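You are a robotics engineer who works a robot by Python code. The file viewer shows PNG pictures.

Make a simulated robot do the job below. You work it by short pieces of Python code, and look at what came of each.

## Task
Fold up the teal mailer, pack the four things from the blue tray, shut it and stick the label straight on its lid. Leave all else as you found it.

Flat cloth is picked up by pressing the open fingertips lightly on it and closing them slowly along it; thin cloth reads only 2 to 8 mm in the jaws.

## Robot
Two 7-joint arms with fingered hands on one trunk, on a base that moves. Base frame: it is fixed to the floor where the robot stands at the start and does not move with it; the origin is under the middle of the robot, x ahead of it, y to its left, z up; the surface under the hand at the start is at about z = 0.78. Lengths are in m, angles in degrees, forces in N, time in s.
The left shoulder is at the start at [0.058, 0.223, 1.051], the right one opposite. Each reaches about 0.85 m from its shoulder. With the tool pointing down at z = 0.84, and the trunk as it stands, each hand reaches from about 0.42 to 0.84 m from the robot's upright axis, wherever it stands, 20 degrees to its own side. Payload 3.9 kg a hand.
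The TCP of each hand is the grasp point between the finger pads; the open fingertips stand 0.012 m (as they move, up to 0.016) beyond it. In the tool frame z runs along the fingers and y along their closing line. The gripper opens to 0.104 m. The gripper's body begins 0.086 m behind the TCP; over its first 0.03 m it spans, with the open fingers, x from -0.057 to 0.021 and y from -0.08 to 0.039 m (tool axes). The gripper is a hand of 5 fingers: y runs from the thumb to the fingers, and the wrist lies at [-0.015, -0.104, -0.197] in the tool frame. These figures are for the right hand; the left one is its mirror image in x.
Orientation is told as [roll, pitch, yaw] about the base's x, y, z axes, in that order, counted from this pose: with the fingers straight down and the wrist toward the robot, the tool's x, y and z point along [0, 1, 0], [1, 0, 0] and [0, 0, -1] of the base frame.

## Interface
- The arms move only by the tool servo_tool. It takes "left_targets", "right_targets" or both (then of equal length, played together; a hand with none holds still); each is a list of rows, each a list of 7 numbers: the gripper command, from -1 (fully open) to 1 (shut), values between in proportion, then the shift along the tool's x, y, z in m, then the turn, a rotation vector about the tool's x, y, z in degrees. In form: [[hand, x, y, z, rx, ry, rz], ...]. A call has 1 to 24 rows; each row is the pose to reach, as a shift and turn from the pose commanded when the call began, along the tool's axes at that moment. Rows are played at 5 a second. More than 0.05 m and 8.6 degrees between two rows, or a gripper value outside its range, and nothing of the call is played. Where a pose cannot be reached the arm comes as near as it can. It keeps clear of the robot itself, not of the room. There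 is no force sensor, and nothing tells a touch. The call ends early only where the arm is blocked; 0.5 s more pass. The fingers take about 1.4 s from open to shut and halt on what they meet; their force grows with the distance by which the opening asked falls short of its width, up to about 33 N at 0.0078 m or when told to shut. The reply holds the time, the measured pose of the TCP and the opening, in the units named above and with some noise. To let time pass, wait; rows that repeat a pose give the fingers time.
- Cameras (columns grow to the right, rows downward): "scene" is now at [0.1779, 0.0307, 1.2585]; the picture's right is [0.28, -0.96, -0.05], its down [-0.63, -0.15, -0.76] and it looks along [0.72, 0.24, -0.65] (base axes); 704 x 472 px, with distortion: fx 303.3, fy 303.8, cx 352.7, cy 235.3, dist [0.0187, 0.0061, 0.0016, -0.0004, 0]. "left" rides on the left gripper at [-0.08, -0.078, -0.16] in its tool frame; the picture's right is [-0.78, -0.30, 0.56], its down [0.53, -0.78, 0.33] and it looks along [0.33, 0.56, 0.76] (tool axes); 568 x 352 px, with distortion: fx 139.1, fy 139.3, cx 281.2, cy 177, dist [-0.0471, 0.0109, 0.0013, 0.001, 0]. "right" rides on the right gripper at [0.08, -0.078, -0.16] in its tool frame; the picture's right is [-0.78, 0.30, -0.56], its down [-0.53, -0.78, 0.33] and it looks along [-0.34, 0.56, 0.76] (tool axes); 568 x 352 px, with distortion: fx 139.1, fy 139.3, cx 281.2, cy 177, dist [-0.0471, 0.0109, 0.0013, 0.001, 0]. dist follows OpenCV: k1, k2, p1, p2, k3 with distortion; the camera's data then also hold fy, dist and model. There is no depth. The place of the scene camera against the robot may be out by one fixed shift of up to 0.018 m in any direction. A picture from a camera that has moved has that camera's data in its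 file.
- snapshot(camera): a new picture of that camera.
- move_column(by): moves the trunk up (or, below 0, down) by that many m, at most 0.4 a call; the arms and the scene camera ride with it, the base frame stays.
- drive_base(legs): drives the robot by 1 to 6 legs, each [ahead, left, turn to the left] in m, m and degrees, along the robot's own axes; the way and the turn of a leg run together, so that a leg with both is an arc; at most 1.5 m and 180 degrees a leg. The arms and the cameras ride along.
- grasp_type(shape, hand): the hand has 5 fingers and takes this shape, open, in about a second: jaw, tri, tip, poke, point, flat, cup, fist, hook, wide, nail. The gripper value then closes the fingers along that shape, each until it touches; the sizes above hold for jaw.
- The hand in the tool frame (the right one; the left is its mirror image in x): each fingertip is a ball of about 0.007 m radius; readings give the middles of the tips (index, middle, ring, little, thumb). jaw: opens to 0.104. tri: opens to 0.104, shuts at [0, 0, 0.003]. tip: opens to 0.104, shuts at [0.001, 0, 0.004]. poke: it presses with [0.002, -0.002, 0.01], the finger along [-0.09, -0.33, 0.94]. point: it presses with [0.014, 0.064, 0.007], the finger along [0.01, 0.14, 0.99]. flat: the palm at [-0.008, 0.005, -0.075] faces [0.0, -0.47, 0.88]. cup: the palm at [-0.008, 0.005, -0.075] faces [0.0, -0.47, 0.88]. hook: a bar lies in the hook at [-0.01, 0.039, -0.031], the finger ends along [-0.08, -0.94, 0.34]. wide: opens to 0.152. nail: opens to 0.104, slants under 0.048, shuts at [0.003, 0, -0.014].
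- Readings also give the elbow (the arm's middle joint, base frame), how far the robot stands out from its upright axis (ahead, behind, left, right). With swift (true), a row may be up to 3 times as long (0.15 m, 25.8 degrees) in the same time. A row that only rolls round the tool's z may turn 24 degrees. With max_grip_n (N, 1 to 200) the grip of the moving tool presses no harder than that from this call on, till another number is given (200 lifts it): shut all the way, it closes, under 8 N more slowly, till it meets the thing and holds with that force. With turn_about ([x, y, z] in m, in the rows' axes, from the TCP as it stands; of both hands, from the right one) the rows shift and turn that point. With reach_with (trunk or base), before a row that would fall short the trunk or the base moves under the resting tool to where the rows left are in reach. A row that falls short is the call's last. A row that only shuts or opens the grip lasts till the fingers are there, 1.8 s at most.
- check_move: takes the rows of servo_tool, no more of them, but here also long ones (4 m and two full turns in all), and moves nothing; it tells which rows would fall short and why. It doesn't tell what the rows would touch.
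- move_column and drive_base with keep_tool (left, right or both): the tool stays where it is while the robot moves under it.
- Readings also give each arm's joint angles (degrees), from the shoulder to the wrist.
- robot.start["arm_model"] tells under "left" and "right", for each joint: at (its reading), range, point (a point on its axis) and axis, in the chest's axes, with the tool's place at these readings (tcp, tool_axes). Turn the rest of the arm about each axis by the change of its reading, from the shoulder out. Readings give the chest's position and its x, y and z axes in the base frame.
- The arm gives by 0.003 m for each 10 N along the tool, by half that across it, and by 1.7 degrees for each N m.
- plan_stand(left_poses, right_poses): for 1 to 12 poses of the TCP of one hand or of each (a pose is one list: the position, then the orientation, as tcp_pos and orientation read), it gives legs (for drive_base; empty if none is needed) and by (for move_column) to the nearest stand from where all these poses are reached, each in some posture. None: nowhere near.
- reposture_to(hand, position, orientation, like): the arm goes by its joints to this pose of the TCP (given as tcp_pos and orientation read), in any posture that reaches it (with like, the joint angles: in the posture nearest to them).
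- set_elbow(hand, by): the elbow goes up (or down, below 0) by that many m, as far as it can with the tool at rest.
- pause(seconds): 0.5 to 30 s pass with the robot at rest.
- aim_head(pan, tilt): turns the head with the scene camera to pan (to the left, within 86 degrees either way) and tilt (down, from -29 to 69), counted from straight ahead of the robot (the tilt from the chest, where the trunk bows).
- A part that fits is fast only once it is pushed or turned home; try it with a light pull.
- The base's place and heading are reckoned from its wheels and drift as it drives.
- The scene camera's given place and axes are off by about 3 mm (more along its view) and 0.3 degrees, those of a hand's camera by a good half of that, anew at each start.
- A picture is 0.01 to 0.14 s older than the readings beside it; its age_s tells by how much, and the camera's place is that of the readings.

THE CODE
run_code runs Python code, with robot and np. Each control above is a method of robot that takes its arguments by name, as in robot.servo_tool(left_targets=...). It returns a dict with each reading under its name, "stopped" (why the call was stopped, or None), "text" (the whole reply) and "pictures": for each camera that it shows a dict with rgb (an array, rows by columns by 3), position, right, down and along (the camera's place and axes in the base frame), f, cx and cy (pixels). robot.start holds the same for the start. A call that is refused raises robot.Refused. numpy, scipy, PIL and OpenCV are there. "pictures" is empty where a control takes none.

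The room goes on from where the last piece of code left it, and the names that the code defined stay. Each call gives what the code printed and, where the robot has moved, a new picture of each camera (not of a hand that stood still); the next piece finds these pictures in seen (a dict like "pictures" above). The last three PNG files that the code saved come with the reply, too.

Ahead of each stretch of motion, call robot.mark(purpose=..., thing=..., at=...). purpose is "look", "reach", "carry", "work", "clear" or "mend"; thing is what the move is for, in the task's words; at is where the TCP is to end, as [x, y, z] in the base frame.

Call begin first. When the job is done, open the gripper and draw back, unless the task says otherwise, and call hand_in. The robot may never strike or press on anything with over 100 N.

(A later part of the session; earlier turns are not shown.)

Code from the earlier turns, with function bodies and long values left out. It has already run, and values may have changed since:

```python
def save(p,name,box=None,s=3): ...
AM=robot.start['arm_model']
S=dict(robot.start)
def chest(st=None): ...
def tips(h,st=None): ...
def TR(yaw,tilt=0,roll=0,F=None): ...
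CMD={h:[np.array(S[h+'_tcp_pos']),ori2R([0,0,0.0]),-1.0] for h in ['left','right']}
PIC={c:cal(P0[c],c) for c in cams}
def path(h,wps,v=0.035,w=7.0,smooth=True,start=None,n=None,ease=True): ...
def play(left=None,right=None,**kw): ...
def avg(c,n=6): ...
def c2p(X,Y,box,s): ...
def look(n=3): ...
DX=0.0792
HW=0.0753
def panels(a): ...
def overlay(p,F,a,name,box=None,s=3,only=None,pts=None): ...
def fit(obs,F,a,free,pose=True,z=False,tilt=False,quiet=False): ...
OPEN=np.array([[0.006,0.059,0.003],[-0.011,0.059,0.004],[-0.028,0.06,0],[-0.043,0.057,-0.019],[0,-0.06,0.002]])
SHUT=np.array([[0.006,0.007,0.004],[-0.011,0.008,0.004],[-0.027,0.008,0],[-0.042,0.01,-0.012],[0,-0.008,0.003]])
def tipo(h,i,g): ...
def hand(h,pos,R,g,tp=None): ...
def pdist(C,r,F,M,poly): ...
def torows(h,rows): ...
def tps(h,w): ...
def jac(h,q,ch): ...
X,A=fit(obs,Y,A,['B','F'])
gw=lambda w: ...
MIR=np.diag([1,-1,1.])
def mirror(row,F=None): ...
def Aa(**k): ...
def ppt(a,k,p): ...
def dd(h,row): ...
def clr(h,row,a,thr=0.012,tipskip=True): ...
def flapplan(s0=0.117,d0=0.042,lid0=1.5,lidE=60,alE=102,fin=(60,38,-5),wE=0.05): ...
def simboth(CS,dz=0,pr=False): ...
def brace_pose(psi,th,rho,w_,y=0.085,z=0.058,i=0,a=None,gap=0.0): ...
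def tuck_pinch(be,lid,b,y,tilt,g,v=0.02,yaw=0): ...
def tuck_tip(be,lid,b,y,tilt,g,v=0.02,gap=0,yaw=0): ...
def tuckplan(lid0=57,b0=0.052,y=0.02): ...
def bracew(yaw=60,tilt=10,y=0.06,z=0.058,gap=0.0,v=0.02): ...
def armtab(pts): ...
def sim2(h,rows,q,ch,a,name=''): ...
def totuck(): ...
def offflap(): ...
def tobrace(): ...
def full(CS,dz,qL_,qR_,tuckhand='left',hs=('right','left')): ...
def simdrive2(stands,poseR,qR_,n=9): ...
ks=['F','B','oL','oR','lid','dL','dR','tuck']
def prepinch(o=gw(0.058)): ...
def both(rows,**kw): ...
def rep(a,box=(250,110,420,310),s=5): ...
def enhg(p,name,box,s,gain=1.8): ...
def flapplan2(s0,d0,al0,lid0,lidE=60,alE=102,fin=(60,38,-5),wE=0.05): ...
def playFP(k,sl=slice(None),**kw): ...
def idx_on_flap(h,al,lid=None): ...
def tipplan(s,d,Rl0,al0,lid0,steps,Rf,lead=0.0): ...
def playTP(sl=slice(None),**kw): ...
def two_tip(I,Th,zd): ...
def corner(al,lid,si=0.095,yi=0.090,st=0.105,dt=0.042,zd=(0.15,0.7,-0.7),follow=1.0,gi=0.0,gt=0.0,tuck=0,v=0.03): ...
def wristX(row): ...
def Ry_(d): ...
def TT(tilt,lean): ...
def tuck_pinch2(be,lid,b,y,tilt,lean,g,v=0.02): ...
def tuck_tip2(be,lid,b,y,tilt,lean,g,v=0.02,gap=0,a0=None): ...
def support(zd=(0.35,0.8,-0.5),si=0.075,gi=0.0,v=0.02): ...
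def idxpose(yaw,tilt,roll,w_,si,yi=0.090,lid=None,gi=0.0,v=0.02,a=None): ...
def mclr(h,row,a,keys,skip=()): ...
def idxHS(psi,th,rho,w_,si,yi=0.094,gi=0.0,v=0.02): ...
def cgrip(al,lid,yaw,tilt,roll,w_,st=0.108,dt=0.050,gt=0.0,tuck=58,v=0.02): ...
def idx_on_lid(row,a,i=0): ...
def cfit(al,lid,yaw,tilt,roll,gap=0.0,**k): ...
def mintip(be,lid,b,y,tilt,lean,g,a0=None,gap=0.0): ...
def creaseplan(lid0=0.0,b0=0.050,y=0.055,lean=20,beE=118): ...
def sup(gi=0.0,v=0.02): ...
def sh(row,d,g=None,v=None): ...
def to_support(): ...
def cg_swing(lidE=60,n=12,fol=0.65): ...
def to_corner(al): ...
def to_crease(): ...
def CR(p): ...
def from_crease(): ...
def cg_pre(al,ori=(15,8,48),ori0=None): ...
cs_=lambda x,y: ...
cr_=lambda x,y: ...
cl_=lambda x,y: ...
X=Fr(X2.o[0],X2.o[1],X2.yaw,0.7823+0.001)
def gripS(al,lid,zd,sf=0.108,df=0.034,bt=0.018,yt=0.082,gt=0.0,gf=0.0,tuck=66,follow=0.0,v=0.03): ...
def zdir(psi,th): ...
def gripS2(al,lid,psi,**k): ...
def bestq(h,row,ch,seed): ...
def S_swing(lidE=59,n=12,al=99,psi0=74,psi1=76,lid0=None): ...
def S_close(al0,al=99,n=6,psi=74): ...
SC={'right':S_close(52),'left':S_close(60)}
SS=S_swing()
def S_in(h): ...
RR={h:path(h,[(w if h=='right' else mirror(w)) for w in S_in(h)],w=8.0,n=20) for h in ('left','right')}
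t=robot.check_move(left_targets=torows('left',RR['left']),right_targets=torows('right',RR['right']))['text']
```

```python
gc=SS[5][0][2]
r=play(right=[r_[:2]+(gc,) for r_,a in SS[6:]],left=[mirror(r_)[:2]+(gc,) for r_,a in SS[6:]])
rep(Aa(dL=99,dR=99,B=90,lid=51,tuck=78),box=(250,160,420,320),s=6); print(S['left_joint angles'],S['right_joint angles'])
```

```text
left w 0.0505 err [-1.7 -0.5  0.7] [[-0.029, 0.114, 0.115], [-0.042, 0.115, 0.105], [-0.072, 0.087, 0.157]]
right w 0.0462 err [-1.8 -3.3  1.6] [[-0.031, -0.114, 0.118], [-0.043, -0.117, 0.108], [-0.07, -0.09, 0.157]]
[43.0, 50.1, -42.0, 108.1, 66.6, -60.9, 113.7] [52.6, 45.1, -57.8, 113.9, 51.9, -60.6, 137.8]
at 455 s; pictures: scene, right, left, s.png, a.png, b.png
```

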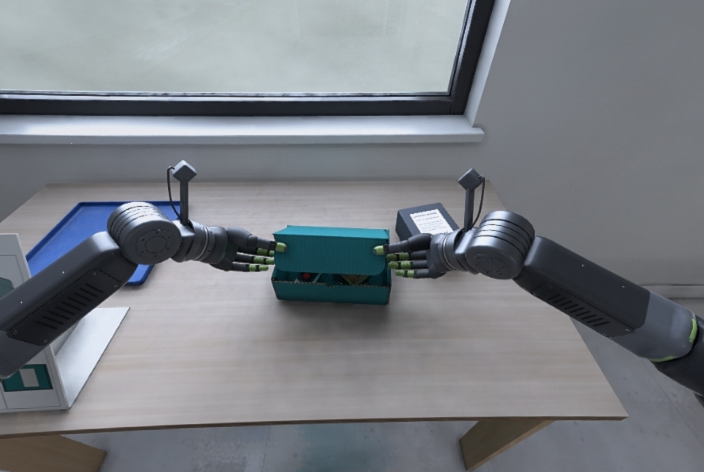

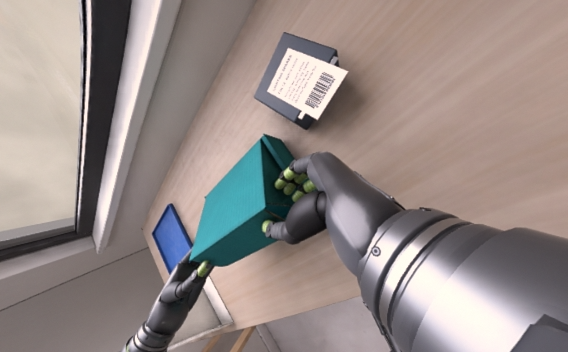

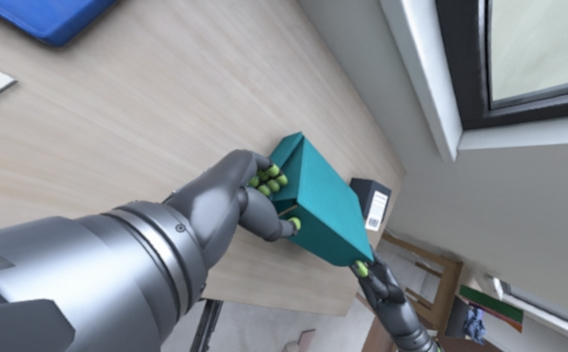

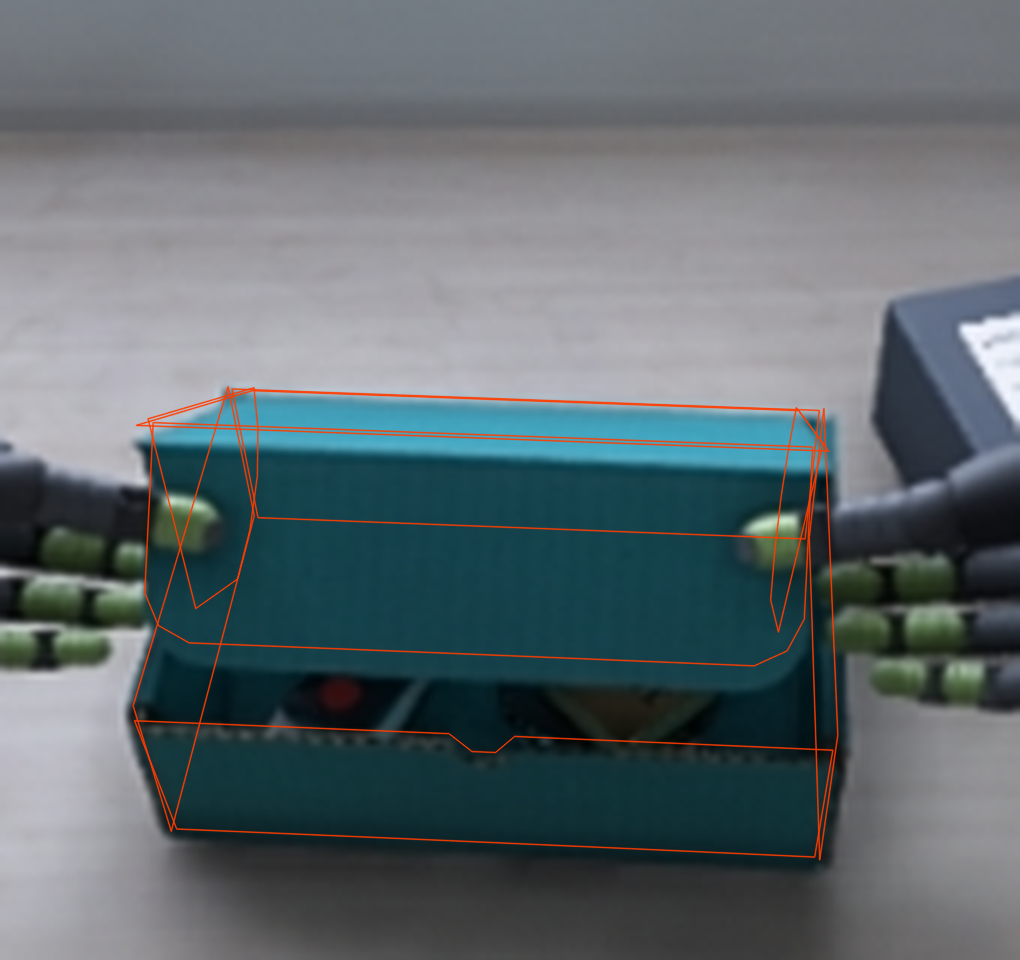

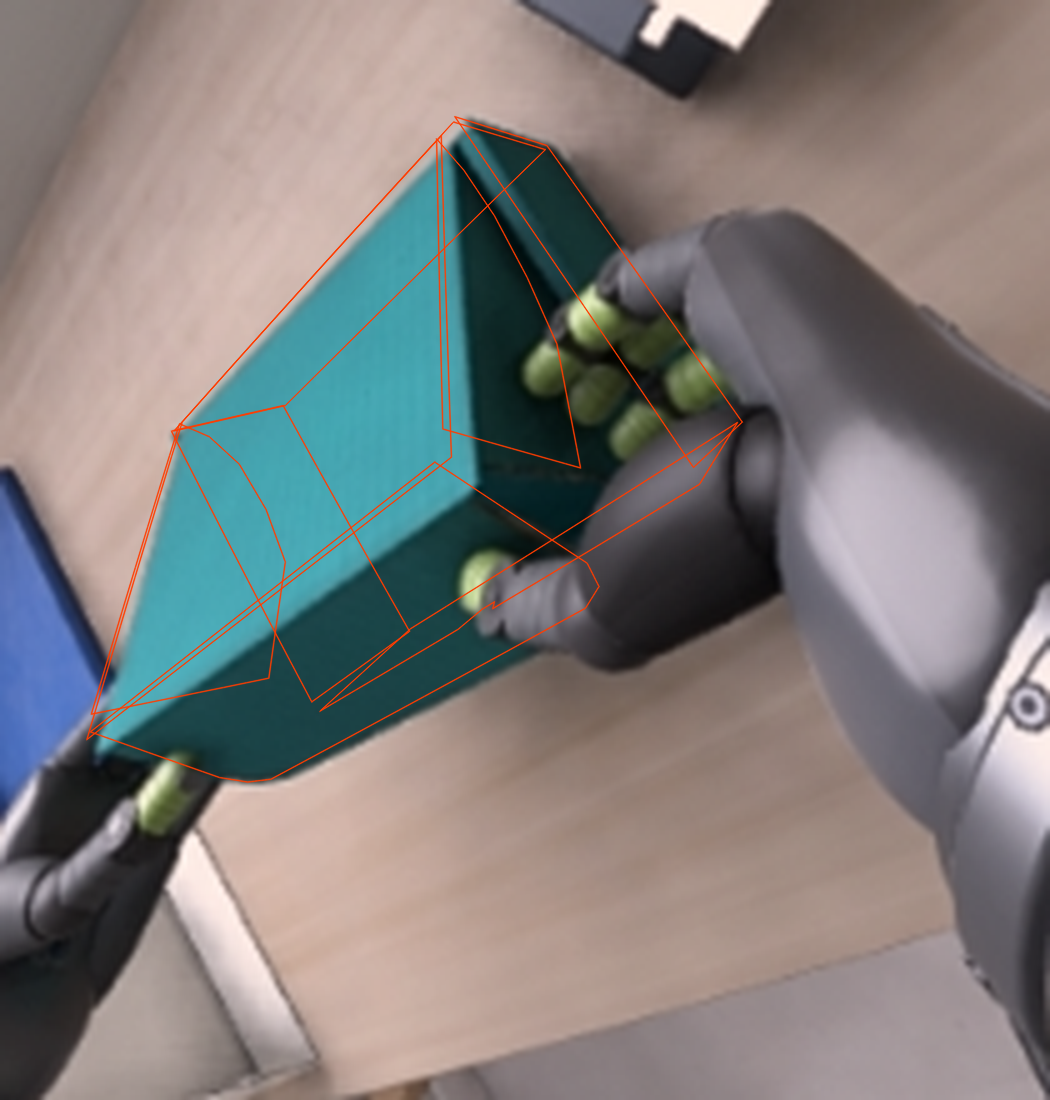

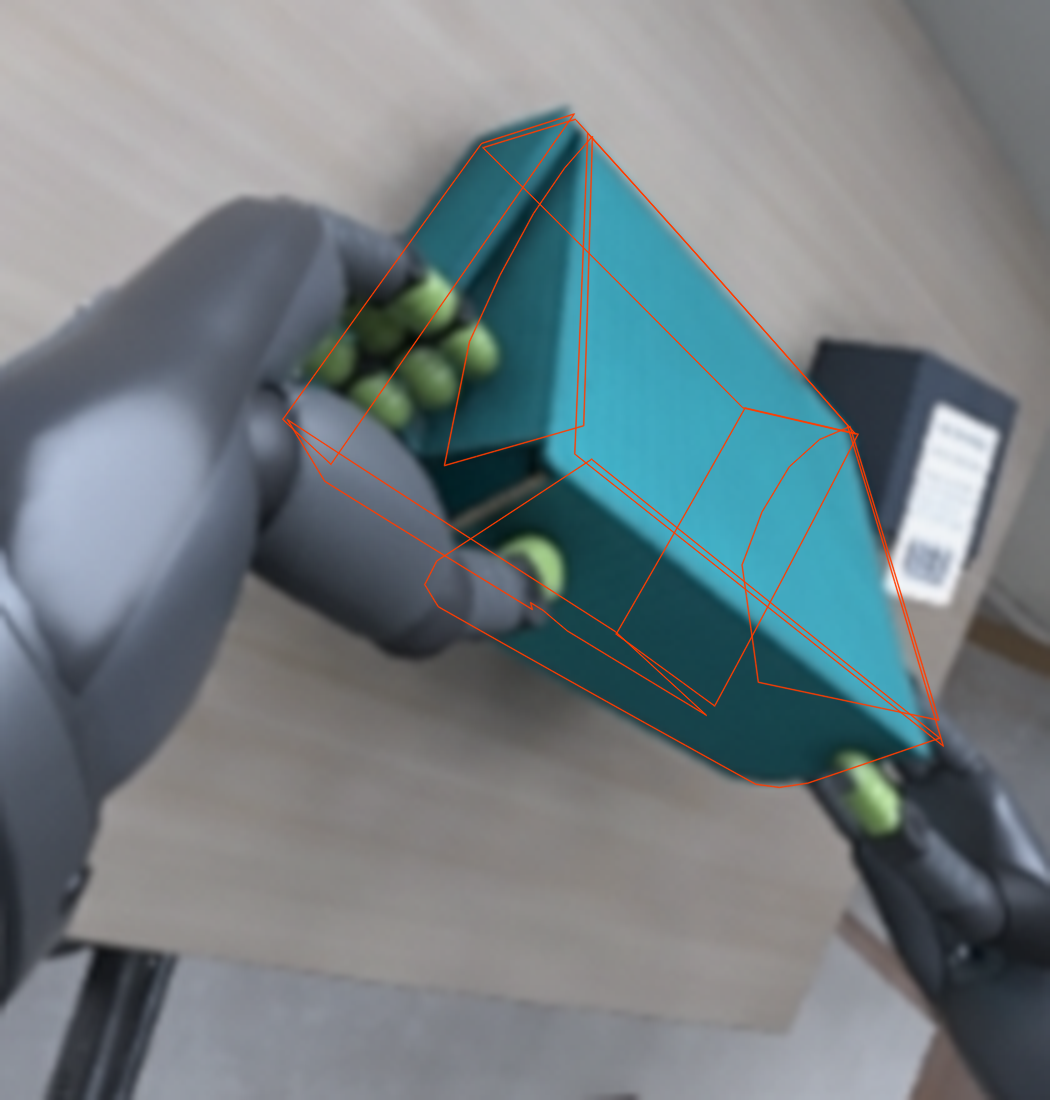

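```python
look(6)
ps,pr_,pl_=PIC['scene'],PIC['right'],PIC['left']
cs_=lambda x,y:c2p(x,y,(250,160),6); cr_=lambda x,y:c2p(x,y,(170,110),5); cl_=lambda x,y:c2p(x,y,(188,110),5)
obs=[(ps,cs_(136,442),'lid',(0.3085,0.109,-0.003)),(ps,cs_(832,472),'lid',(0.3085,-0.109,-0.003)),(pr_,cr_(478,484),'lid',(0.3085,-0.109,-0.003)),(pr_,cr_(97,755),'lid',(0.3085,0.109,-0.003)),(pl_,cl_(545,462),'lid',(0.3085,0.109,-0.003)),(pl_,cl_(932,757),'lid',(0.3085,-0.109,-0.003)),
(ps,cs_(484,763),'F',(-0.1435,0,-0.0015)),(ps,cs_(166,837),'base',(-DX-0.002,0.1215,-0.002)),(ps,cs_(830,866),'base',(-DX-0.002,-0.1215,-0.002)),
(pr_,cr_(549,146),'base',(DX+0.002,-0.1215,-0.002)),(pl_,cl_(480,140),'base',(DX+0.002,0.1215,-0.002)),(pr_,cr_(452,143),'lid',(0.1545,-0.109,-0.003)),(pl_,cl_(590,135),'lid',(0.1545,0.109,-0.003)),
(ps,cs_(200,666),'tuck',(0.377,0.085,-0.0015)),(ps,cs_(760,691),'tuck',(0.377,-0.085,-0.0015))]
X2,A2=fit(obs,X,Aa(B=90,lid=55,tuck=80,dL=97,dR=97),['lid','B','tuck'],z=True); print(X.l(X2.o),X2.yaw-X.yaw)
shR=jac('right',np.array(S['right_joint angles'],float),chest())[2][1]; shL=jac('left',np.array(S['left_joint angles'],float),chest())[2][1]
def brace2(yaw,tilt,roll,y,z=0.056,gap=0.0,B_=89,v=0.02):
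    Rl=TR(yaw,tilt,roll); g=gw(0.004); a=Aa(dR=89,dL=89,lid=58,B=B_); p=np.array([0.125,-y,z])
    for k in range(4):
        C,r_,L=hand('right',X.w(p),X.R@Rl,g); d_=min(pdist(C,r_,X,*panels(a)[kk])[0].min() for kk in('B','lid')); p[0]-=d_-gap
    return (X.w(p),X.R@Rl,g,v)
aS=Aa(dR=89,dL=89,lid=37,B=87,tuck=66); res_=[]
for yw_ in (30,45,60,75):
  for tl in (0,12,24):
    for rl_ in (0,15,30):
      for y in (0.06,0.085):
        row=brace2(yw_,tl,rl_,y); C,r_,L=hand('right',*row[:3]); keep=np.array([not(l[:2] in('th','id','mi') and float(l[-4:])>0.55) for l in L])
        m=min(pdist(C[keep],r_[keep],X,M,poly)[0].min() for k,(M,poly) in panels(aS).items() if k in('lid','tuck','dR','sR'))
        res_.append((round(m*1000),yw_,tl,rl_,y,round(float(np.linalg.norm(X.w(wristX(row))-shR)),3),round(float(np.linalg.norm(X.w(MIR@wristX(row))-shL)),3),round(dd('right',row)*1000)))
for r_ in sorted([r_ for r_ in res_ if r_[5]<0.6],reverse=True)[:14]: print(r_)
```

```text
pose [0.7605 0.0569 0.7823] T [ 0.3105 -0.0236 -0.    ] yaw -7.68 pitch 0.0 roll 0.0 {'lid': 49.5, 'B': 93.3, 'tuck': 85.0} res [-0.4, 0.3, -0.5, 0.2, -0.9, -0.8, 0.6, -1.2, 2.2, 1.9, -0.8, 0.4, -0.2, -0.6, -0.5, 0.2, -0.6, 1.0, 0.8, -1.2, -0.0, -0.4, -1.2, -0.3, -0.4, 0.9, 0.5, 0.6, -3.1, 0.6]
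[-0.00070994 -0.00037363 -0.00102044] -0.40554028557895627
(5, 45, 24, 15, 0.085, 0.594, 0.62, 37)
(5, 30, 24, 30, 0.085, 0.595, 0.623, 22)
(5, 30, 0, 15, 0.085, 0.595, 0.609, 29)
(5, 30, 0, 15, 0.06, 0.599, 0.609, 53)
(4, 60, 24, 0, 0.085, 0.59, 0.615, 39)
(2, 60, 12, 0, 0.085, 0.594, 0.613, 48)
(-2, 60, 24, 0, 0.06, 0.593, 0.612, 60)
(-2, 45, 24, 15, 0.06, 0.596, 0.617, 55)
(-2, 30, 24, 30, 0.06, 0.597, 0.62, 37)
(-3, 45, 24, 0, 0.085, 0.563, 0.583, 37)
(-3, 30, 24, 15, 0.085, 0.565, 0.586, 28)
(-6, 30, 24, 0, 0.06, 0.559, 0.565, 55)
(-9, 45, 0, 0, 0.085, 0.591, 0.601, 40)
(-9, 45, 0, 0, 0.06, 0.597, 0.601, 65)
at 455 s; pictures: none, as the robot has not moved
```

```python
import inspect
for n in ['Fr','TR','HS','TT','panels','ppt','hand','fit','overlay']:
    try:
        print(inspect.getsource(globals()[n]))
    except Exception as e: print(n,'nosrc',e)
print(OPEN,SHUT)
look(3)
save(PIC['scene'],'s.png',(230,130,450,330),5)
save(PIC['right'],'a.png',(0,0,568,352),2)
save(PIC['left'],'b.png',(0,0,568,352),2)
```

```text
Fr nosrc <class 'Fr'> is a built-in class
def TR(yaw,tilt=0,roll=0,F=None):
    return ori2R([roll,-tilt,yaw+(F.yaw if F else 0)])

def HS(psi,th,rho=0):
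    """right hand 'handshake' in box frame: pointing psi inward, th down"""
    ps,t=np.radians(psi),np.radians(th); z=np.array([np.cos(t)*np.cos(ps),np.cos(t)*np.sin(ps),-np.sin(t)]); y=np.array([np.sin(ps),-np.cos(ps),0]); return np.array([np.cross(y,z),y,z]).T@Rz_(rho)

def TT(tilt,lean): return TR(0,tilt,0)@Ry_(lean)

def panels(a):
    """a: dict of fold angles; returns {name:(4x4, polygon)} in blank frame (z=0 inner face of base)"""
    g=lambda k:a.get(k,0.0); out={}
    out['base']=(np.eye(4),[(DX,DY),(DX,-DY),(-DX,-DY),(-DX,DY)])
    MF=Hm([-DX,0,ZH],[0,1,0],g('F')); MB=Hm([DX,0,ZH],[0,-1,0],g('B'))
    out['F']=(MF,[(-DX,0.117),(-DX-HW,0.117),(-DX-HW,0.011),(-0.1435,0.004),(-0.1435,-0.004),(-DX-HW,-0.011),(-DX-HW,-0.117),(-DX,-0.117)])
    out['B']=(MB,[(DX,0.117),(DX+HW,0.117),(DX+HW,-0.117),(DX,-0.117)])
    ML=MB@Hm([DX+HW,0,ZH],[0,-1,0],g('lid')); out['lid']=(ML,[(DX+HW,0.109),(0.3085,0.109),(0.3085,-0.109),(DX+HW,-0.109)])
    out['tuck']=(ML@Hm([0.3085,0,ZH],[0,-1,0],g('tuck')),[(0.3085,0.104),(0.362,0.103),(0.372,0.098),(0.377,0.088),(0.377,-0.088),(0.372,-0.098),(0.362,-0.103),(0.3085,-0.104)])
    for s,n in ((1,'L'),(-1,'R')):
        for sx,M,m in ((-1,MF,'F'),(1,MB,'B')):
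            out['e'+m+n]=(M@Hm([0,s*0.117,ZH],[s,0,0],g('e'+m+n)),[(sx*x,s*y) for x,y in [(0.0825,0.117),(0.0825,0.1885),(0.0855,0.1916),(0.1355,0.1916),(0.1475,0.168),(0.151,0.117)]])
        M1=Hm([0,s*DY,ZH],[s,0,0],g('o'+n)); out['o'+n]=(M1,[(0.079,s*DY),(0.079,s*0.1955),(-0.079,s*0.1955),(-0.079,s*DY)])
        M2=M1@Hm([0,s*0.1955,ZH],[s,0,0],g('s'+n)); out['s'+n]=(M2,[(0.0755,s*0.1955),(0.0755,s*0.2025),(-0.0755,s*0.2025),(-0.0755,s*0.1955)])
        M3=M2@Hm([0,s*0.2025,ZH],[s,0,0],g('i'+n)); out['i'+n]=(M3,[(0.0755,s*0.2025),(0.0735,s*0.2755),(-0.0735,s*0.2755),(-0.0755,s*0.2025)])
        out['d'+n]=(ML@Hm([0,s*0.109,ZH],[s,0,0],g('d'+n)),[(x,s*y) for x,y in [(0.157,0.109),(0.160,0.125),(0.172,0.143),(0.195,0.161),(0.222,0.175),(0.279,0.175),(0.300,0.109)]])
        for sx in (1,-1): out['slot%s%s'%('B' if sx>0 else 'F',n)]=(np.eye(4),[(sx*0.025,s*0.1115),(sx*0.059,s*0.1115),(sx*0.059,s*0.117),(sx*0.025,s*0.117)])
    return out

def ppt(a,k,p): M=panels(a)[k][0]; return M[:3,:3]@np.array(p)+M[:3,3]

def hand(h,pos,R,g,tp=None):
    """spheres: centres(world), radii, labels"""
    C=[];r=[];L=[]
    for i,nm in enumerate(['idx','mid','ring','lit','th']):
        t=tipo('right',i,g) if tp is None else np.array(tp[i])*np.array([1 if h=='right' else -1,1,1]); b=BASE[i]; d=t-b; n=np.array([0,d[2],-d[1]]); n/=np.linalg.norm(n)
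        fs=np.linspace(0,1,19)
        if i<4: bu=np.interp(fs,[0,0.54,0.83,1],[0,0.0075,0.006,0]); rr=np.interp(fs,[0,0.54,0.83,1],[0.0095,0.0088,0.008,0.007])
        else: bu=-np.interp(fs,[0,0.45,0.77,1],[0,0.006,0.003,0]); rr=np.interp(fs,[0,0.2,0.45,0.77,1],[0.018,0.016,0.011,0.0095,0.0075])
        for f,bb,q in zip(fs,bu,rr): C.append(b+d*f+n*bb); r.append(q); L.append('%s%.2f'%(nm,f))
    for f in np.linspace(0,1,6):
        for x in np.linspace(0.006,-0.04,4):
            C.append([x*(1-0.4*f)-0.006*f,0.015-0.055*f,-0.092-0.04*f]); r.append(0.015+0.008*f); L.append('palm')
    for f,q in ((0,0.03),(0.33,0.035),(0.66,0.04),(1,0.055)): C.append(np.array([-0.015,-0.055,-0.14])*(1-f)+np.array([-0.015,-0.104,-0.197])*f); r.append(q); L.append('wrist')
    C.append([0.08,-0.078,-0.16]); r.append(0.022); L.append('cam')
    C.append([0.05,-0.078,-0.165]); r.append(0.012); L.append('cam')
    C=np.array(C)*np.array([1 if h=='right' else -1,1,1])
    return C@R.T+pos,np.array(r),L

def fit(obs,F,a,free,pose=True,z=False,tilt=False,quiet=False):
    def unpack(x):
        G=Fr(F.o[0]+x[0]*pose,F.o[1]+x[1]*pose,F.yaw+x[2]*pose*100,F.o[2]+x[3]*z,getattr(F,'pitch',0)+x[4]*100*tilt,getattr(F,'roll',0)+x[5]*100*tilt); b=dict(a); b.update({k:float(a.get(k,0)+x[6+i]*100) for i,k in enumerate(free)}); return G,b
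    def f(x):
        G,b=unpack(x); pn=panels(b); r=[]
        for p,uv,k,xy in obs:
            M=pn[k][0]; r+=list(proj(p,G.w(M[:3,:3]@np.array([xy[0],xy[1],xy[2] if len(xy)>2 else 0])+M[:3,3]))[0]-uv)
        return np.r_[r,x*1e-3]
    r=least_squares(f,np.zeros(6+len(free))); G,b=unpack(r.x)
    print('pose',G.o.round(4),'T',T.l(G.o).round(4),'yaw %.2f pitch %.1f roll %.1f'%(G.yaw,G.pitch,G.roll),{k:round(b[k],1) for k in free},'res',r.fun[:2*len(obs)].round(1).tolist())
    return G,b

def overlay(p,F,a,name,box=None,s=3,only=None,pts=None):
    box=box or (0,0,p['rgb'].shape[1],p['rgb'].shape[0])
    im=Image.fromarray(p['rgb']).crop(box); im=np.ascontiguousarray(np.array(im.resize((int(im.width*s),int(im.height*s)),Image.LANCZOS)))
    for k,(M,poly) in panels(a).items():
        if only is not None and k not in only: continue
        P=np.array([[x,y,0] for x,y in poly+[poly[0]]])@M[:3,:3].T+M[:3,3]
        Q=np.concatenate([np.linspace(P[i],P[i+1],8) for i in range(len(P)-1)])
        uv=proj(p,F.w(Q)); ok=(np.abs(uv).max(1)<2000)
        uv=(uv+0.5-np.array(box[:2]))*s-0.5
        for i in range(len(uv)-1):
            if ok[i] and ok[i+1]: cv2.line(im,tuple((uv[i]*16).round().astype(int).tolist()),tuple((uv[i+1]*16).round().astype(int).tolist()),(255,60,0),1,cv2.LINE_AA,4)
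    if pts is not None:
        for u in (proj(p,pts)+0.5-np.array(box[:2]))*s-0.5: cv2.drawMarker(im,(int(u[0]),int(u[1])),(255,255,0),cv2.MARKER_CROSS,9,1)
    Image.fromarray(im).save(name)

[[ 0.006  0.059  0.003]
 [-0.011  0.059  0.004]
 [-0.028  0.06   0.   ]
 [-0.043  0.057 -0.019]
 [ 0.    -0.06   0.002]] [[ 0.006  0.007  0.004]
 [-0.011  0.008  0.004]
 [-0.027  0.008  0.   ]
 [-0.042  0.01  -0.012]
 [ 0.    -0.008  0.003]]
at 455 s; pictures: s.png, a.png, b.png
```

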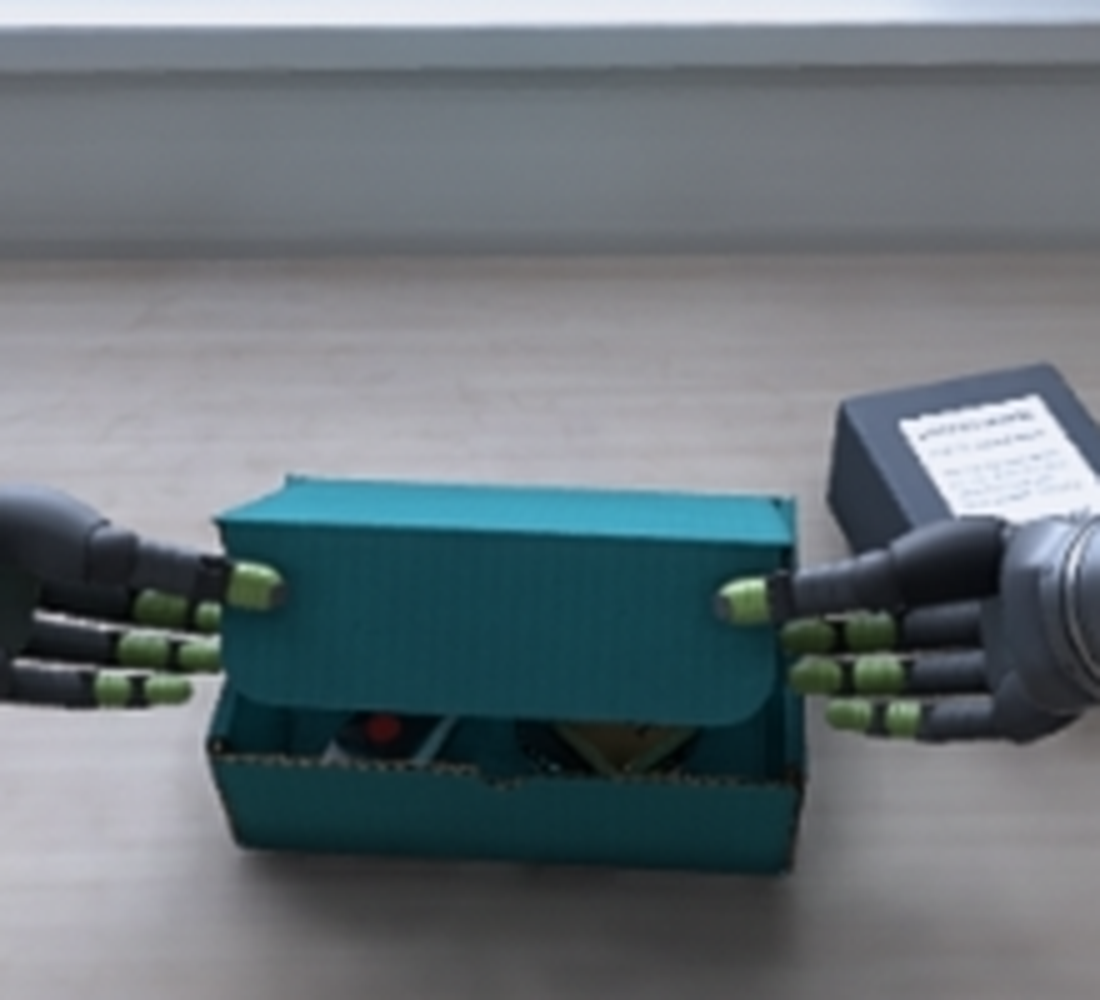

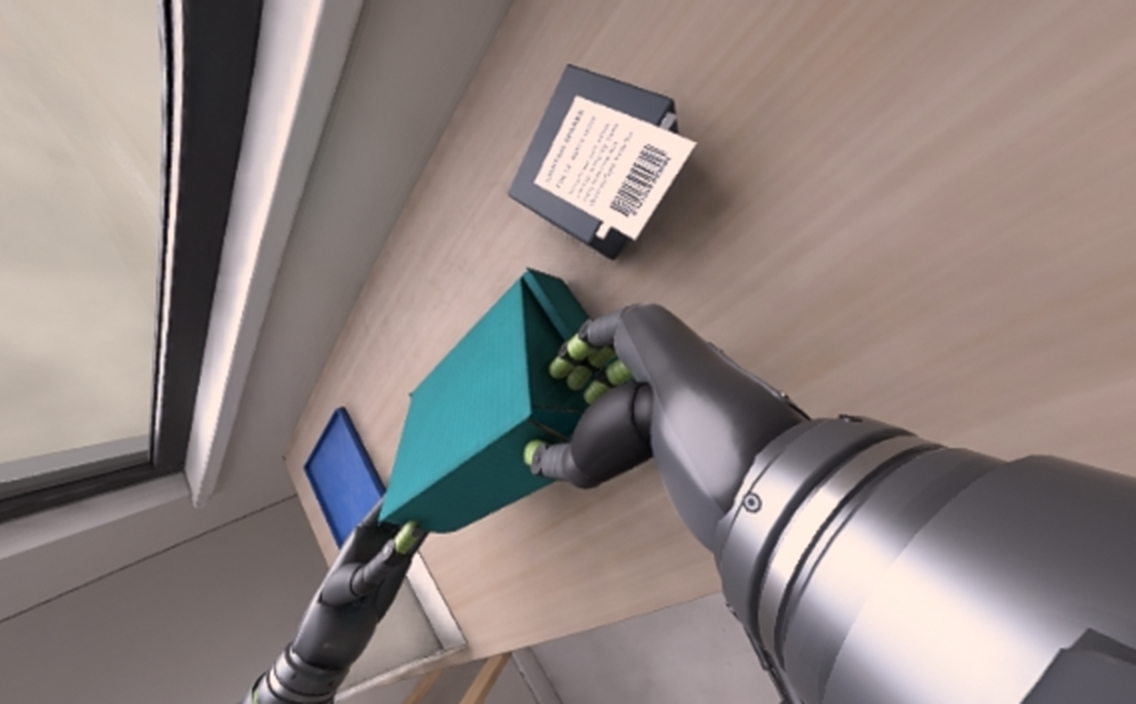

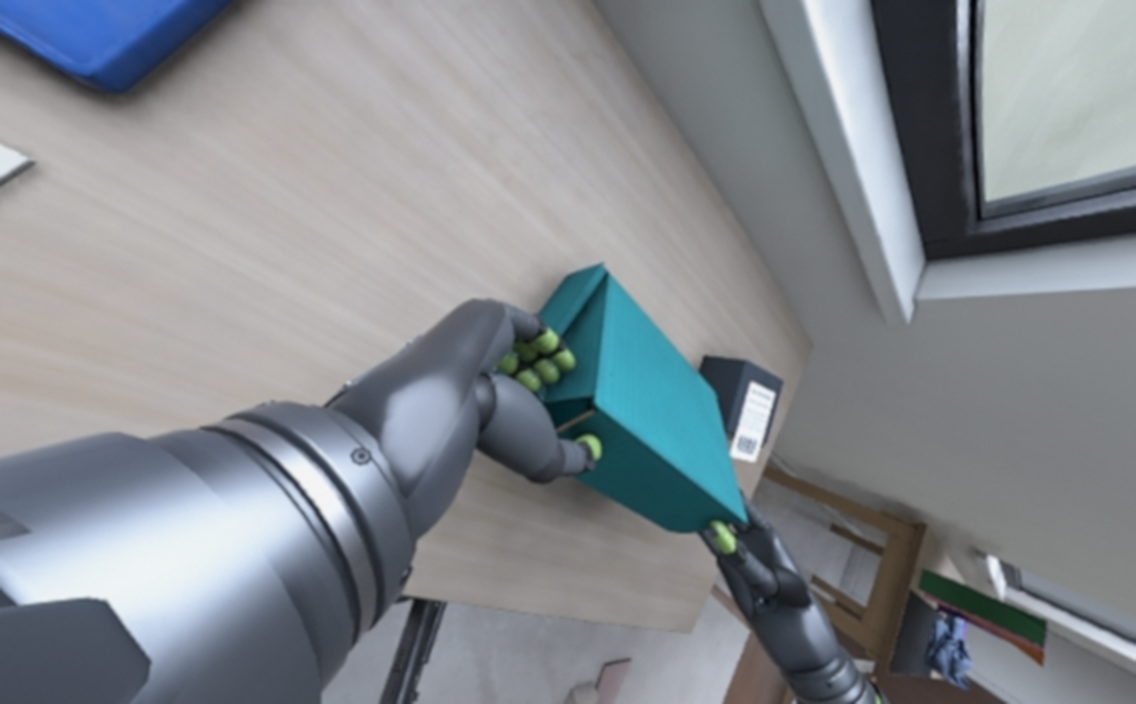

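```python
X=X2; A=dict(A2)
print({h:AM[h]['range'] for h in AM})
def cgrip(h,lid,be,b=0.042,L=0.075,y=0.0,gt=0.0,gf=0.0,g=None,lean=0,v=0.02,a0=None):
    """top-down C grip: thumb on tuck at depth b, index on lid at lever L; gaps gt, gf; if g is given, L follows"""
    a=dict(a0 or A); a.update(lid=lid,tuck=be,dL=90,dR=90)
    pt=ppt(a,'tuck',(0.3085+b,y,-0.0098-gt))
    f=lambda L:ppt(a,'lid',(DX+HW+L,y,-0.0098-gf))
    dist=lambda g:np.linalg.norm((tipo(h,0,g)-tipo(h,4,g))[1:])
    from scipy.optimize import brentq
    if g is None: g=brentq(lambda g:dist(g)-np.linalg.norm(f(L)-pt),-1.6,1)
    else: L=brentq(lambda L:dist(g)-np.linalg.norm(f(L)-pt),0.0,0.15)
    d=f(L)-pt; e=tipo(h,0,g)-tipo(h,4,g)
    tilt=np.degrees(np.arctan2(d[2],d[0])+np.arctan2(e[2],e[1]))
    Rl=TR(0,tilt,0); p=pt-Rl@tipo(h,4,g)
    return (X.w(p),X.R@Rl,g,v),a,L,tilt
for lid,be in ((37,66),(42,66),(47,66),(50,80),(53,90),(56,100),(60,102),(64,102),(68,102),(70,100)):
    r,a,L,t=cgrip('left',lid,be,y=0.0,L=0.075)
    print(lid,be,'w %.3f tilt %.1f'%((1-r[2])*0.052,t),X.l(r[0]).round(3),tps('left',r)[[0,1,2,3,4]].round(3).tolist(),clr('left',r,a,0.008))
    print('    tuck tip',ppt(a,'tuck',(0.377,0,-0.003)).round(4))
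print('F top',ppt(A,'F',(-DX-HW,0,0)))
```

```text
{'left': [[-66.0, 170.0], [-23.0, 147.0], [-147.0, 147.0], [2.0, 144.0], [-164.0, 164.0], [-115.0, 115.0], [-172.0, 172.0]], 'right': [[-66.0, 170.0], [-23.0, 147.0], [-147.0, 147.0], [2.0, 144.0], [-164.0, 164.0], [-115.0, 115.0], [-172.0, 172.0]]}
37 66 w 0.098 tilt -26.5 [-0.016  0.     0.164] [[0.033, -0.006, 0.137], [0.032, 0.011, 0.136], [0.035, 0.028, 0.139], [0.041, 0.043, 0.157], [-0.068, 0.0, 0.188]] ['lid:mid1.00 -1,idx1.00 -0,ring1.00 3', 'tuck:th1.00 -1']
    tuck tip [-0.0911  0.      0.1738]
42 66 w 0.098 tilt -21.5 [-0.023  0.     0.156] [[0.028, -0.006, 0.133], [0.027, 0.011, 0.132], [0.03, 0.028, 0.135], [0.034, 0.043, 0.154], [-0.077, -0.0, 0.175]] ['lid:mid1.00 -1,idx1.00 -0,ring1.00 3', 'tuck:th1.00 -1']
    tuck tip [-0.0992  0.      0.159 ]
47 66 w 0.098 tilt -16.5 [-0.03  -0.     0.147] [[0.023, -0.006, 0.128], [0.022, 0.011, 0.128], [0.024, 0.028, 0.131], [0.027, 0.043, 0.15], [-0.085, 0.0, 0.161]] ['lid:mid1.00 -1,idx1.00 -0,ring1.00 3', 'tuck:th1.00 -1']
    tuck tip [-0.1059  0.      0.1435]
50 80 w 0.091 tilt -9.0 [-0.032  0.     0.137] [[0.02, -0.006, 0.126], [0.02, 0.011, 0.125], [0.021, 0.028, 0.129], [0.022, 0.043, 0.147], [-0.085, 0.0, 0.143]] ['lid:mid1.00 -1,idx1.00 -0,ring1.00 3', 'tuck:th1.00 -1']
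    tuck tip [-0.0998  0.      0.1202]
53 90 w 0.086 tilt -3.1 [-0.033  0.     0.129] [[0.017, -0.006, 0.123], [0.017, 0.011, 0.122], [0.018, 0.028, 0.126], [0.017, 0.043, 0.144], [-0.084, -0.0, 0.129]] ['lid:mid1.00 -1,idx1.00 -0,ring1.00 3', 'tuck:th1.00 -1']
    tuck tip [-0.0928  0.      0.1033]
56 100 w 0.080 tilt 2.6 [-0.033 -0.     0.121] [[0.015, -0.006, 0.12], [0.015, 0.011, 0.119], [0.016, 0.028, 0.123], [0.013, 0.043, 0.14], [-0.081, -0.0, 0.116]] ['lid:mid1.00 -1,idx1.00 -0,ring1.00 3', 'tuck:th1.00 -1']
    tuck tip [-0.0835  0.      0.089 ]
60 102 w 0.079 tilt 7.1 [-0.035 -0.     0.113] [[0.012, -0.006, 0.115], [0.012, 0.011, 0.115], [0.012, 0.028, 0.119], [0.008, 0.043, 0.136], [-0.082, 0.0, 0.105]] ['lid:mid1.00 -1,idx1.00 -0,ring1.00 3', 'tuck:th1.00 -1']
    tuck tip [-0.0819  0.      0.0772]
64 102 w 0.079 tilt 11.1 [-0.037 -0.     0.105] [[0.009, -0.006, 0.111], [0.009, 0.011, 0.11], [0.009, 0.028, 0.114], [0.004, 0.043, 0.131], [-0.084, 0.0, 0.094]] ['lid:mid1.00 -1,idx1.00 -0,ring1.00 3', 'tuck:th1.00 -1']
    tuck tip [-0.0817  0.      0.0663]
68 102 w 0.079 tilt 15.1 [-0.039  0.     0.097] [[0.007, -0.006, 0.106], [0.007, 0.011, 0.105], [0.007, 0.028, 0.11], [0.0, 0.043, 0.126], [-0.085, 0.0, 0.083]] ['F:th1.00 6', 'lid:mid1.00 -1,idx1.00 -0,ring1.00 3', 'tuck:th1.00 -1']
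    tuck tip [-0.0808  0.      0.0554]
70 100 w 0.080 tilt 16.6 [-0.041 -0.     0.093] [[0.005, -0.006, 0.104], [0.006, 0.011, 0.103], [0.005, 0.028, 0.107], [-0.001, 0.043, 0.123], [-0.086, -0.0, 0.077]] ['F:th1.00 4', 'lid:mid1.00 -1,idx1.00 -0,ring1.00 3', 'tuck:th1.00 -1']
    tuck tip [-0.0825  0.      0.0503]
F top [-0.08482957  0.          0.07389885]
at 455 s; pictures: none, as the robot has not moved
```

```python
n_=np.array([-0.743,0,0.669])
rows={}
for h,s in (('left',1),('right',-1)):
    c=tuple(CMD[h])+(0.02,)
    rows[h]=path(h,[sh(c,[0,s*0.005,0]+n_*0.002,v=0.004),sh(c,[0,s*0.008,0]+n_*0.016,v=0.005)],n=5)
robot.mark(purpose='clear',thing='mailer lid',at=rows['left'][-1][0].tolist())
play(**rows)
rep(A,(250,160,420,320),6)
```

```text
left w 0.0493 err [-2.3 -2.1  1.3] [[-0.041, 0.118, 0.128], [-0.055, 0.121, 0.117], [-0.083, 0.093, 0.17]]
right w 0.0486 err [-1.2 -0.7  0.3] [[-0.039, -0.121, 0.127], [-0.051, -0.124, 0.117], [-0.08, -0.096, 0.168]]
at 457 s; pictures: scene, right, left, s.png, a.png, b.png
```

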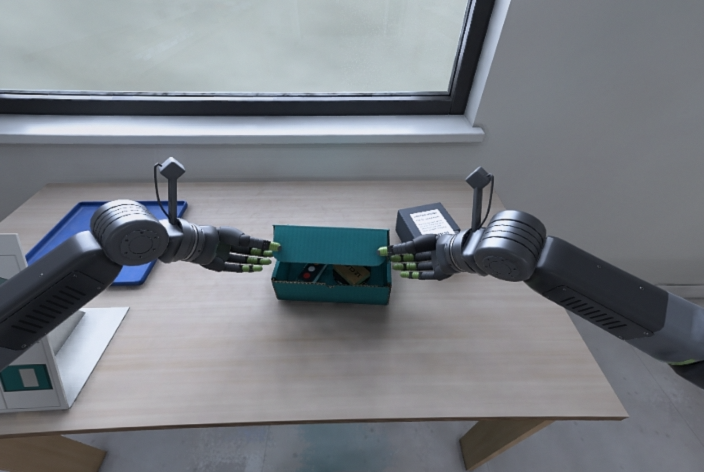

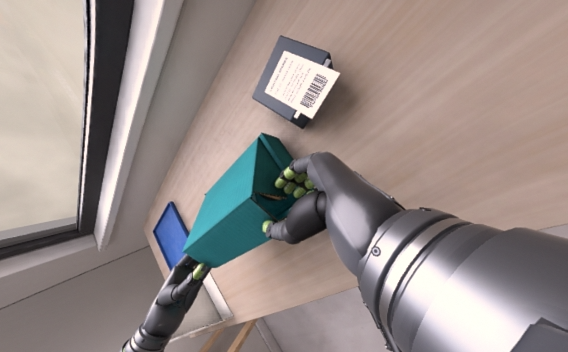

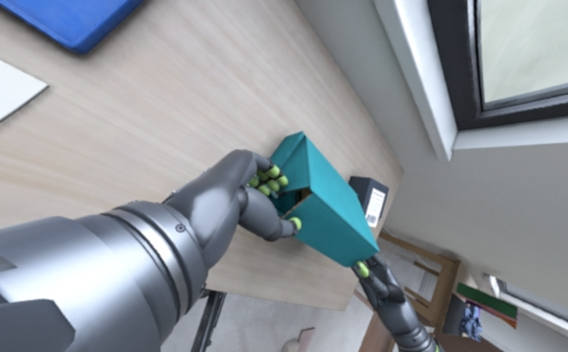

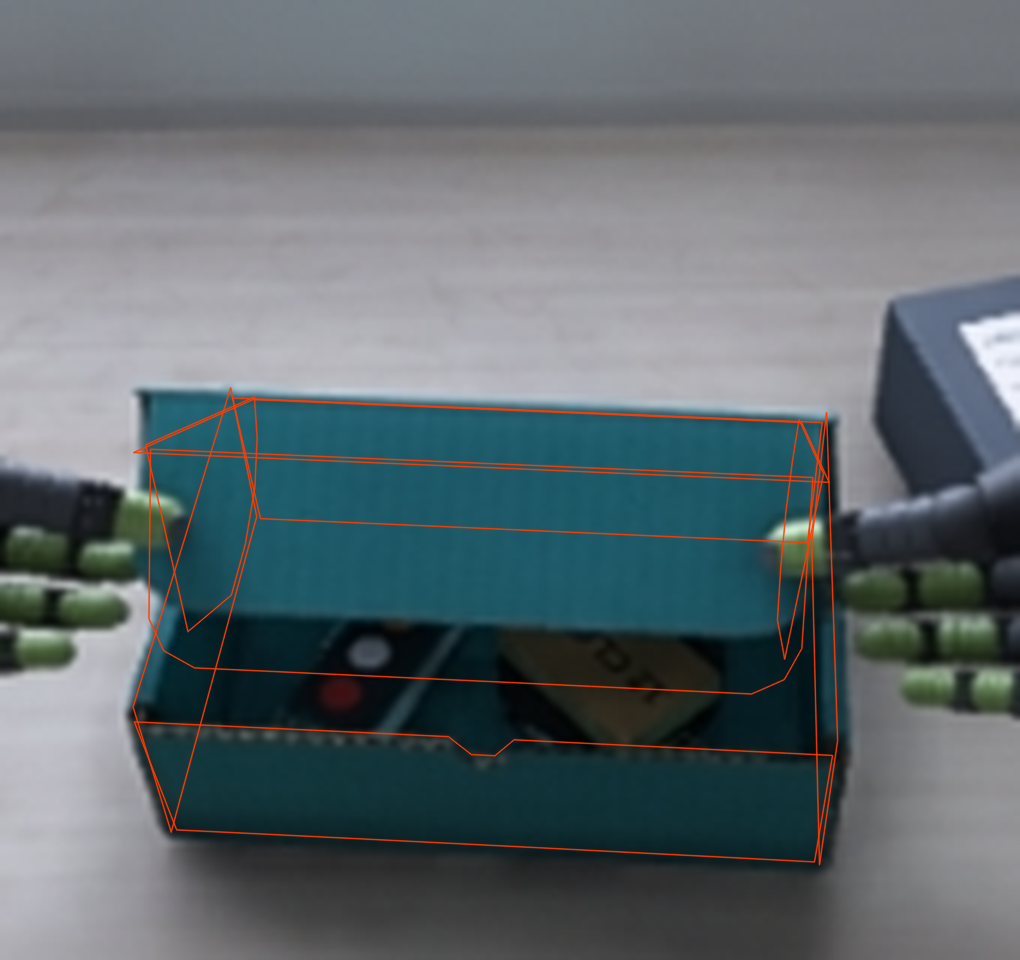

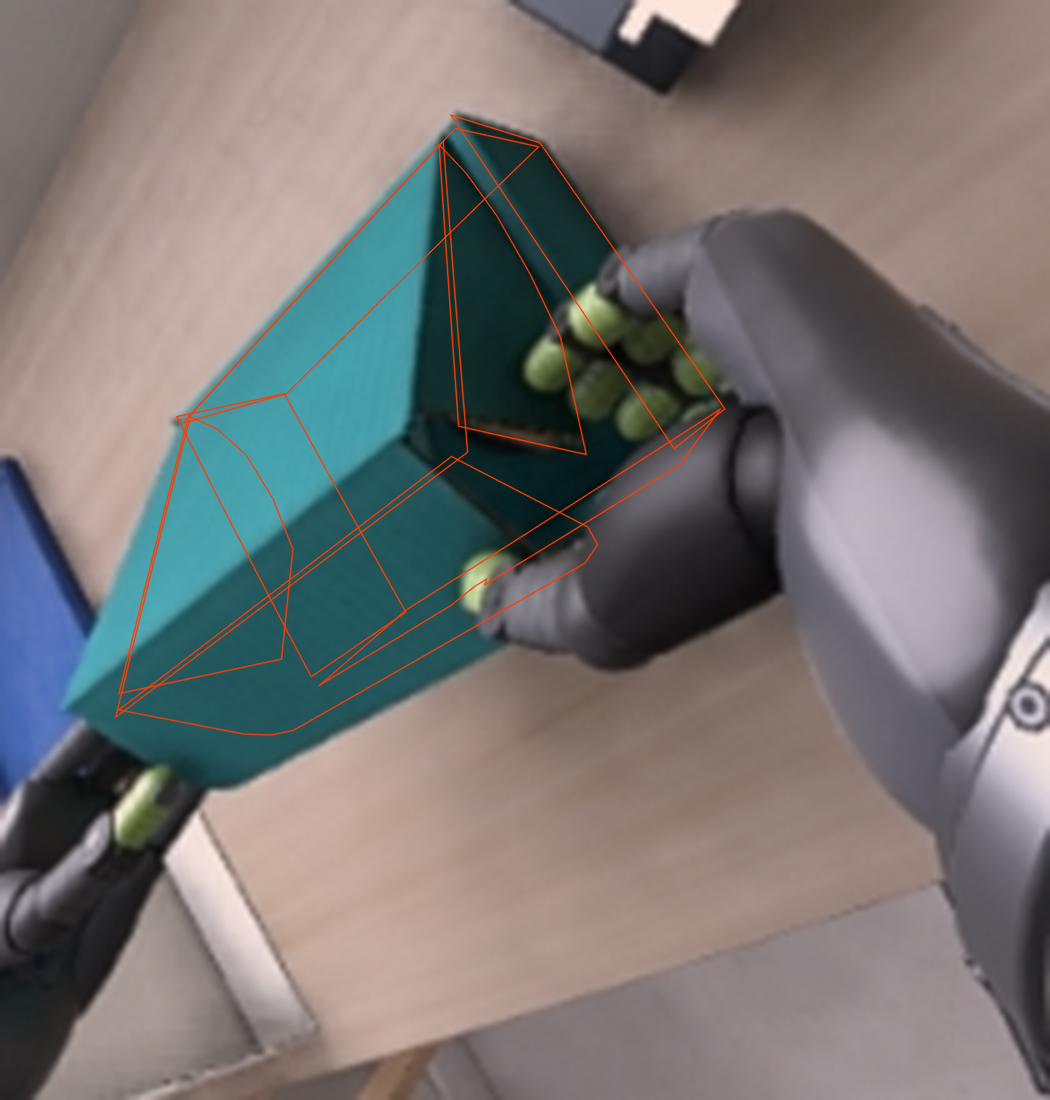

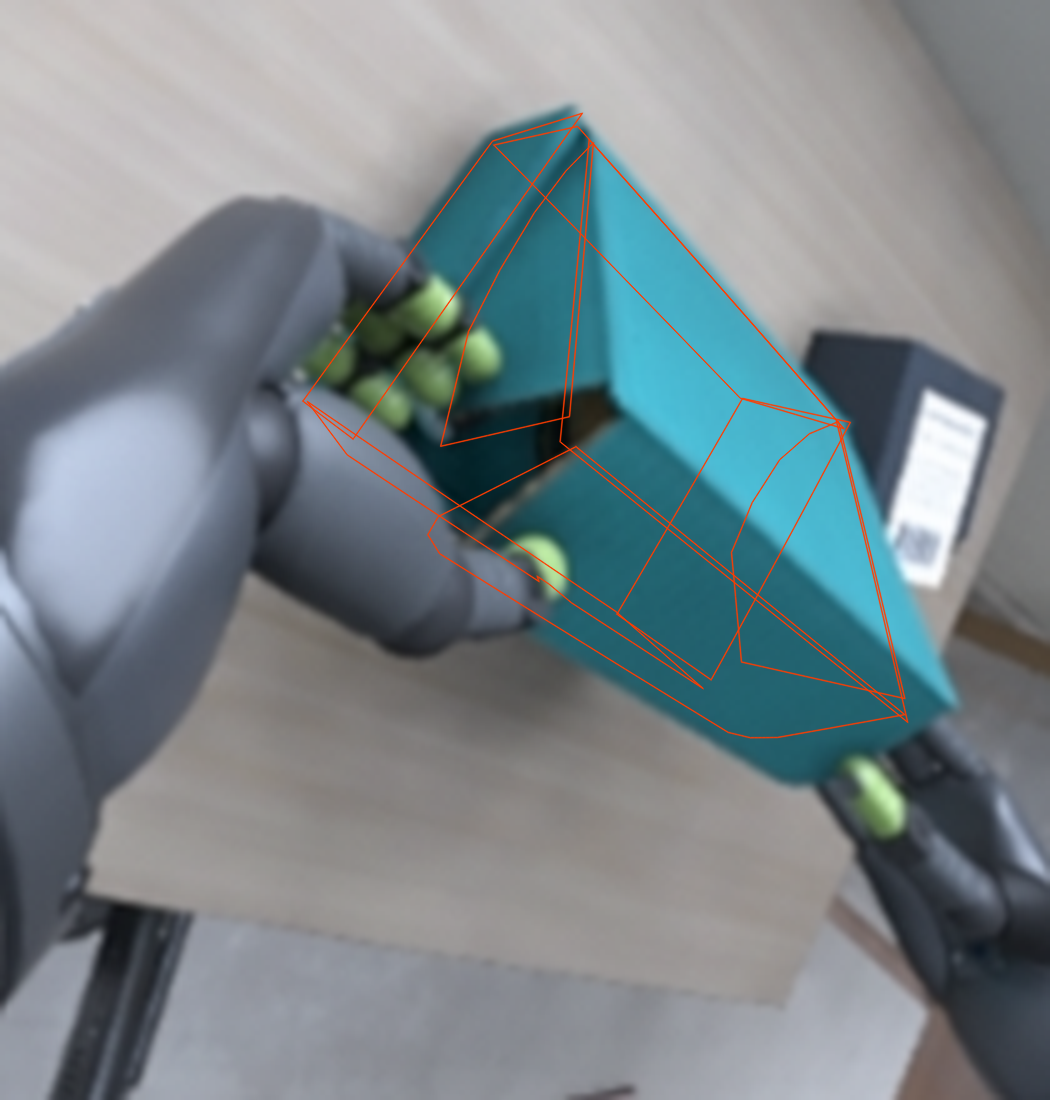

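```python
ps,pr,pl_=PIC['scene'],PIC['right'],PIC['left']
cs=lambda x,y:c2p(x,y,(250,160),6); cr=lambda x,y:c2p(x,y,(170,110),5); cl=lambda x,y:c2p(x,y,(188,110),5)
obs=[(ps,cs(137,391),'lid',(0.3085,0.109,-0.003)),(ps,cs(836,416),'lid',(0.3085,-0.109,-0.003)),
(pr,cr(408,433),'lid',(0.3085,-0.109,-0.003)),(pr,cr(62,708),'lid',(0.3085,0.109,-0.003)),
(pl_,cl(614,398),'lid',(0.3085,0.109,-0.003)),(pl_,cl(958,706),'lid',(0.3085,-0.109,-0.003)),
(ps,cs(168,836),'base',(-0.082,0.1215,-0.003)),(ps,cs(828,868),'base',(-0.082,-0.1215,-0.003)),
(pr,cr(456,112),'B',(DX+HW,-0.1215,-0.003)),(pl_,cl(574,104),'B',(DX+HW,0.1215,-0.003)),
(pr,cr(543,142),'base',(0.082,-0.1215,-0.003)),(pl_,cl(492,133),'base',(0.082,0.1215,-0.003)),
(ps,cs(480,623),'tuck',(0.377,0.0,-0.0015)),(pr,cr(235,786),'tuck',(0.377,0.088,-0.0015)),(pl_,cl(790,785),'tuck',(0.377,-0.088,-0.0015))]
X3,A3=fit(obs,X,A,['B','lid','tuck'],z=True)
A3.update(dL=90,dR=90)
for h in ('left','right'):
    M=panels(A3)['tuck'][0]; q=(X3.l(tips(h)[4])-M[:3,3])@M[:3,:3]; print(h,'thumb in tuck frame',(q-[0.3085,0,0]).round(4))
print('flap low corner',ppt(A3,'dL',(0.222,0.175,0)).round(4),ppt(A3,'dL',(0.195,0.161,0)).round(4),ppt(A3,'dL',(0.172,0.143,0)).round(4))
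for w in (30,34,37,40):
    a=dict(A3);a['lid']=w-(a['B']-90); print(w,[ppt(a,'dL',(x,y,0))[[0,2]].round(4).tolist() for x,y in ((0.222,0.175),(0.195,0.161),(0.172,0.143))])
overlay(ps,X3,A3,'s.png',(250,160,420,320),6,only=ks);overlay(pr,X3,A3,'a.png',(170,110,380,330),5,only=ks); overlay(pl_,X3,A3,'b.png',(188,110,398,330),5,only=ks)
```

```text
pose [0.7615 0.0573 0.7824] T [ 3.114e-01 -2.320e-02  1.000e-04] yaw -7.77 pitch 0.0 roll 0.0 {'B': 92.4, 'lid': 44.9, 'tuck': 70.4} res [-0.4, -0.2, -1.0, 0.6, -0.6, -2.6, 0.5, -0.6, 1.4, 1.6, -0.0, 0.9, -1.0, 0.4, -0.5, 0.8, -0.2, -0.0, 0.7, 0.8, -0.4, -1.5, -0.1, -0.4, -3.0, 0.5, 0.2, -0.1, -1.2, 0.6]
left thumb in tuck frame [ 0.0461  0.0922 -0.0152]
right thumb in tuck frame [ 0.044  -0.0965 -0.0121]
flap low corner [-0.0183  0.1078  0.0713] [0.011  0.1078 0.0633] [0.0401 0.1078 0.0609]
30 [[-0.0149, 0.0995], [0.0108, 0.0831], [0.0378, 0.0722]]
34 [[-0.0164, 0.0931], [0.0103, 0.0785], [0.0381, 0.0695]]
37 [[-0.0173, 0.0882], [0.0101, 0.0751], [0.0383, 0.0675]]
40 [[-0.0179, 0.0833], [0.0102, 0.0716], [0.0387, 0.0656]]
at 457 s; pictures: s.png, a.png, b.png
```

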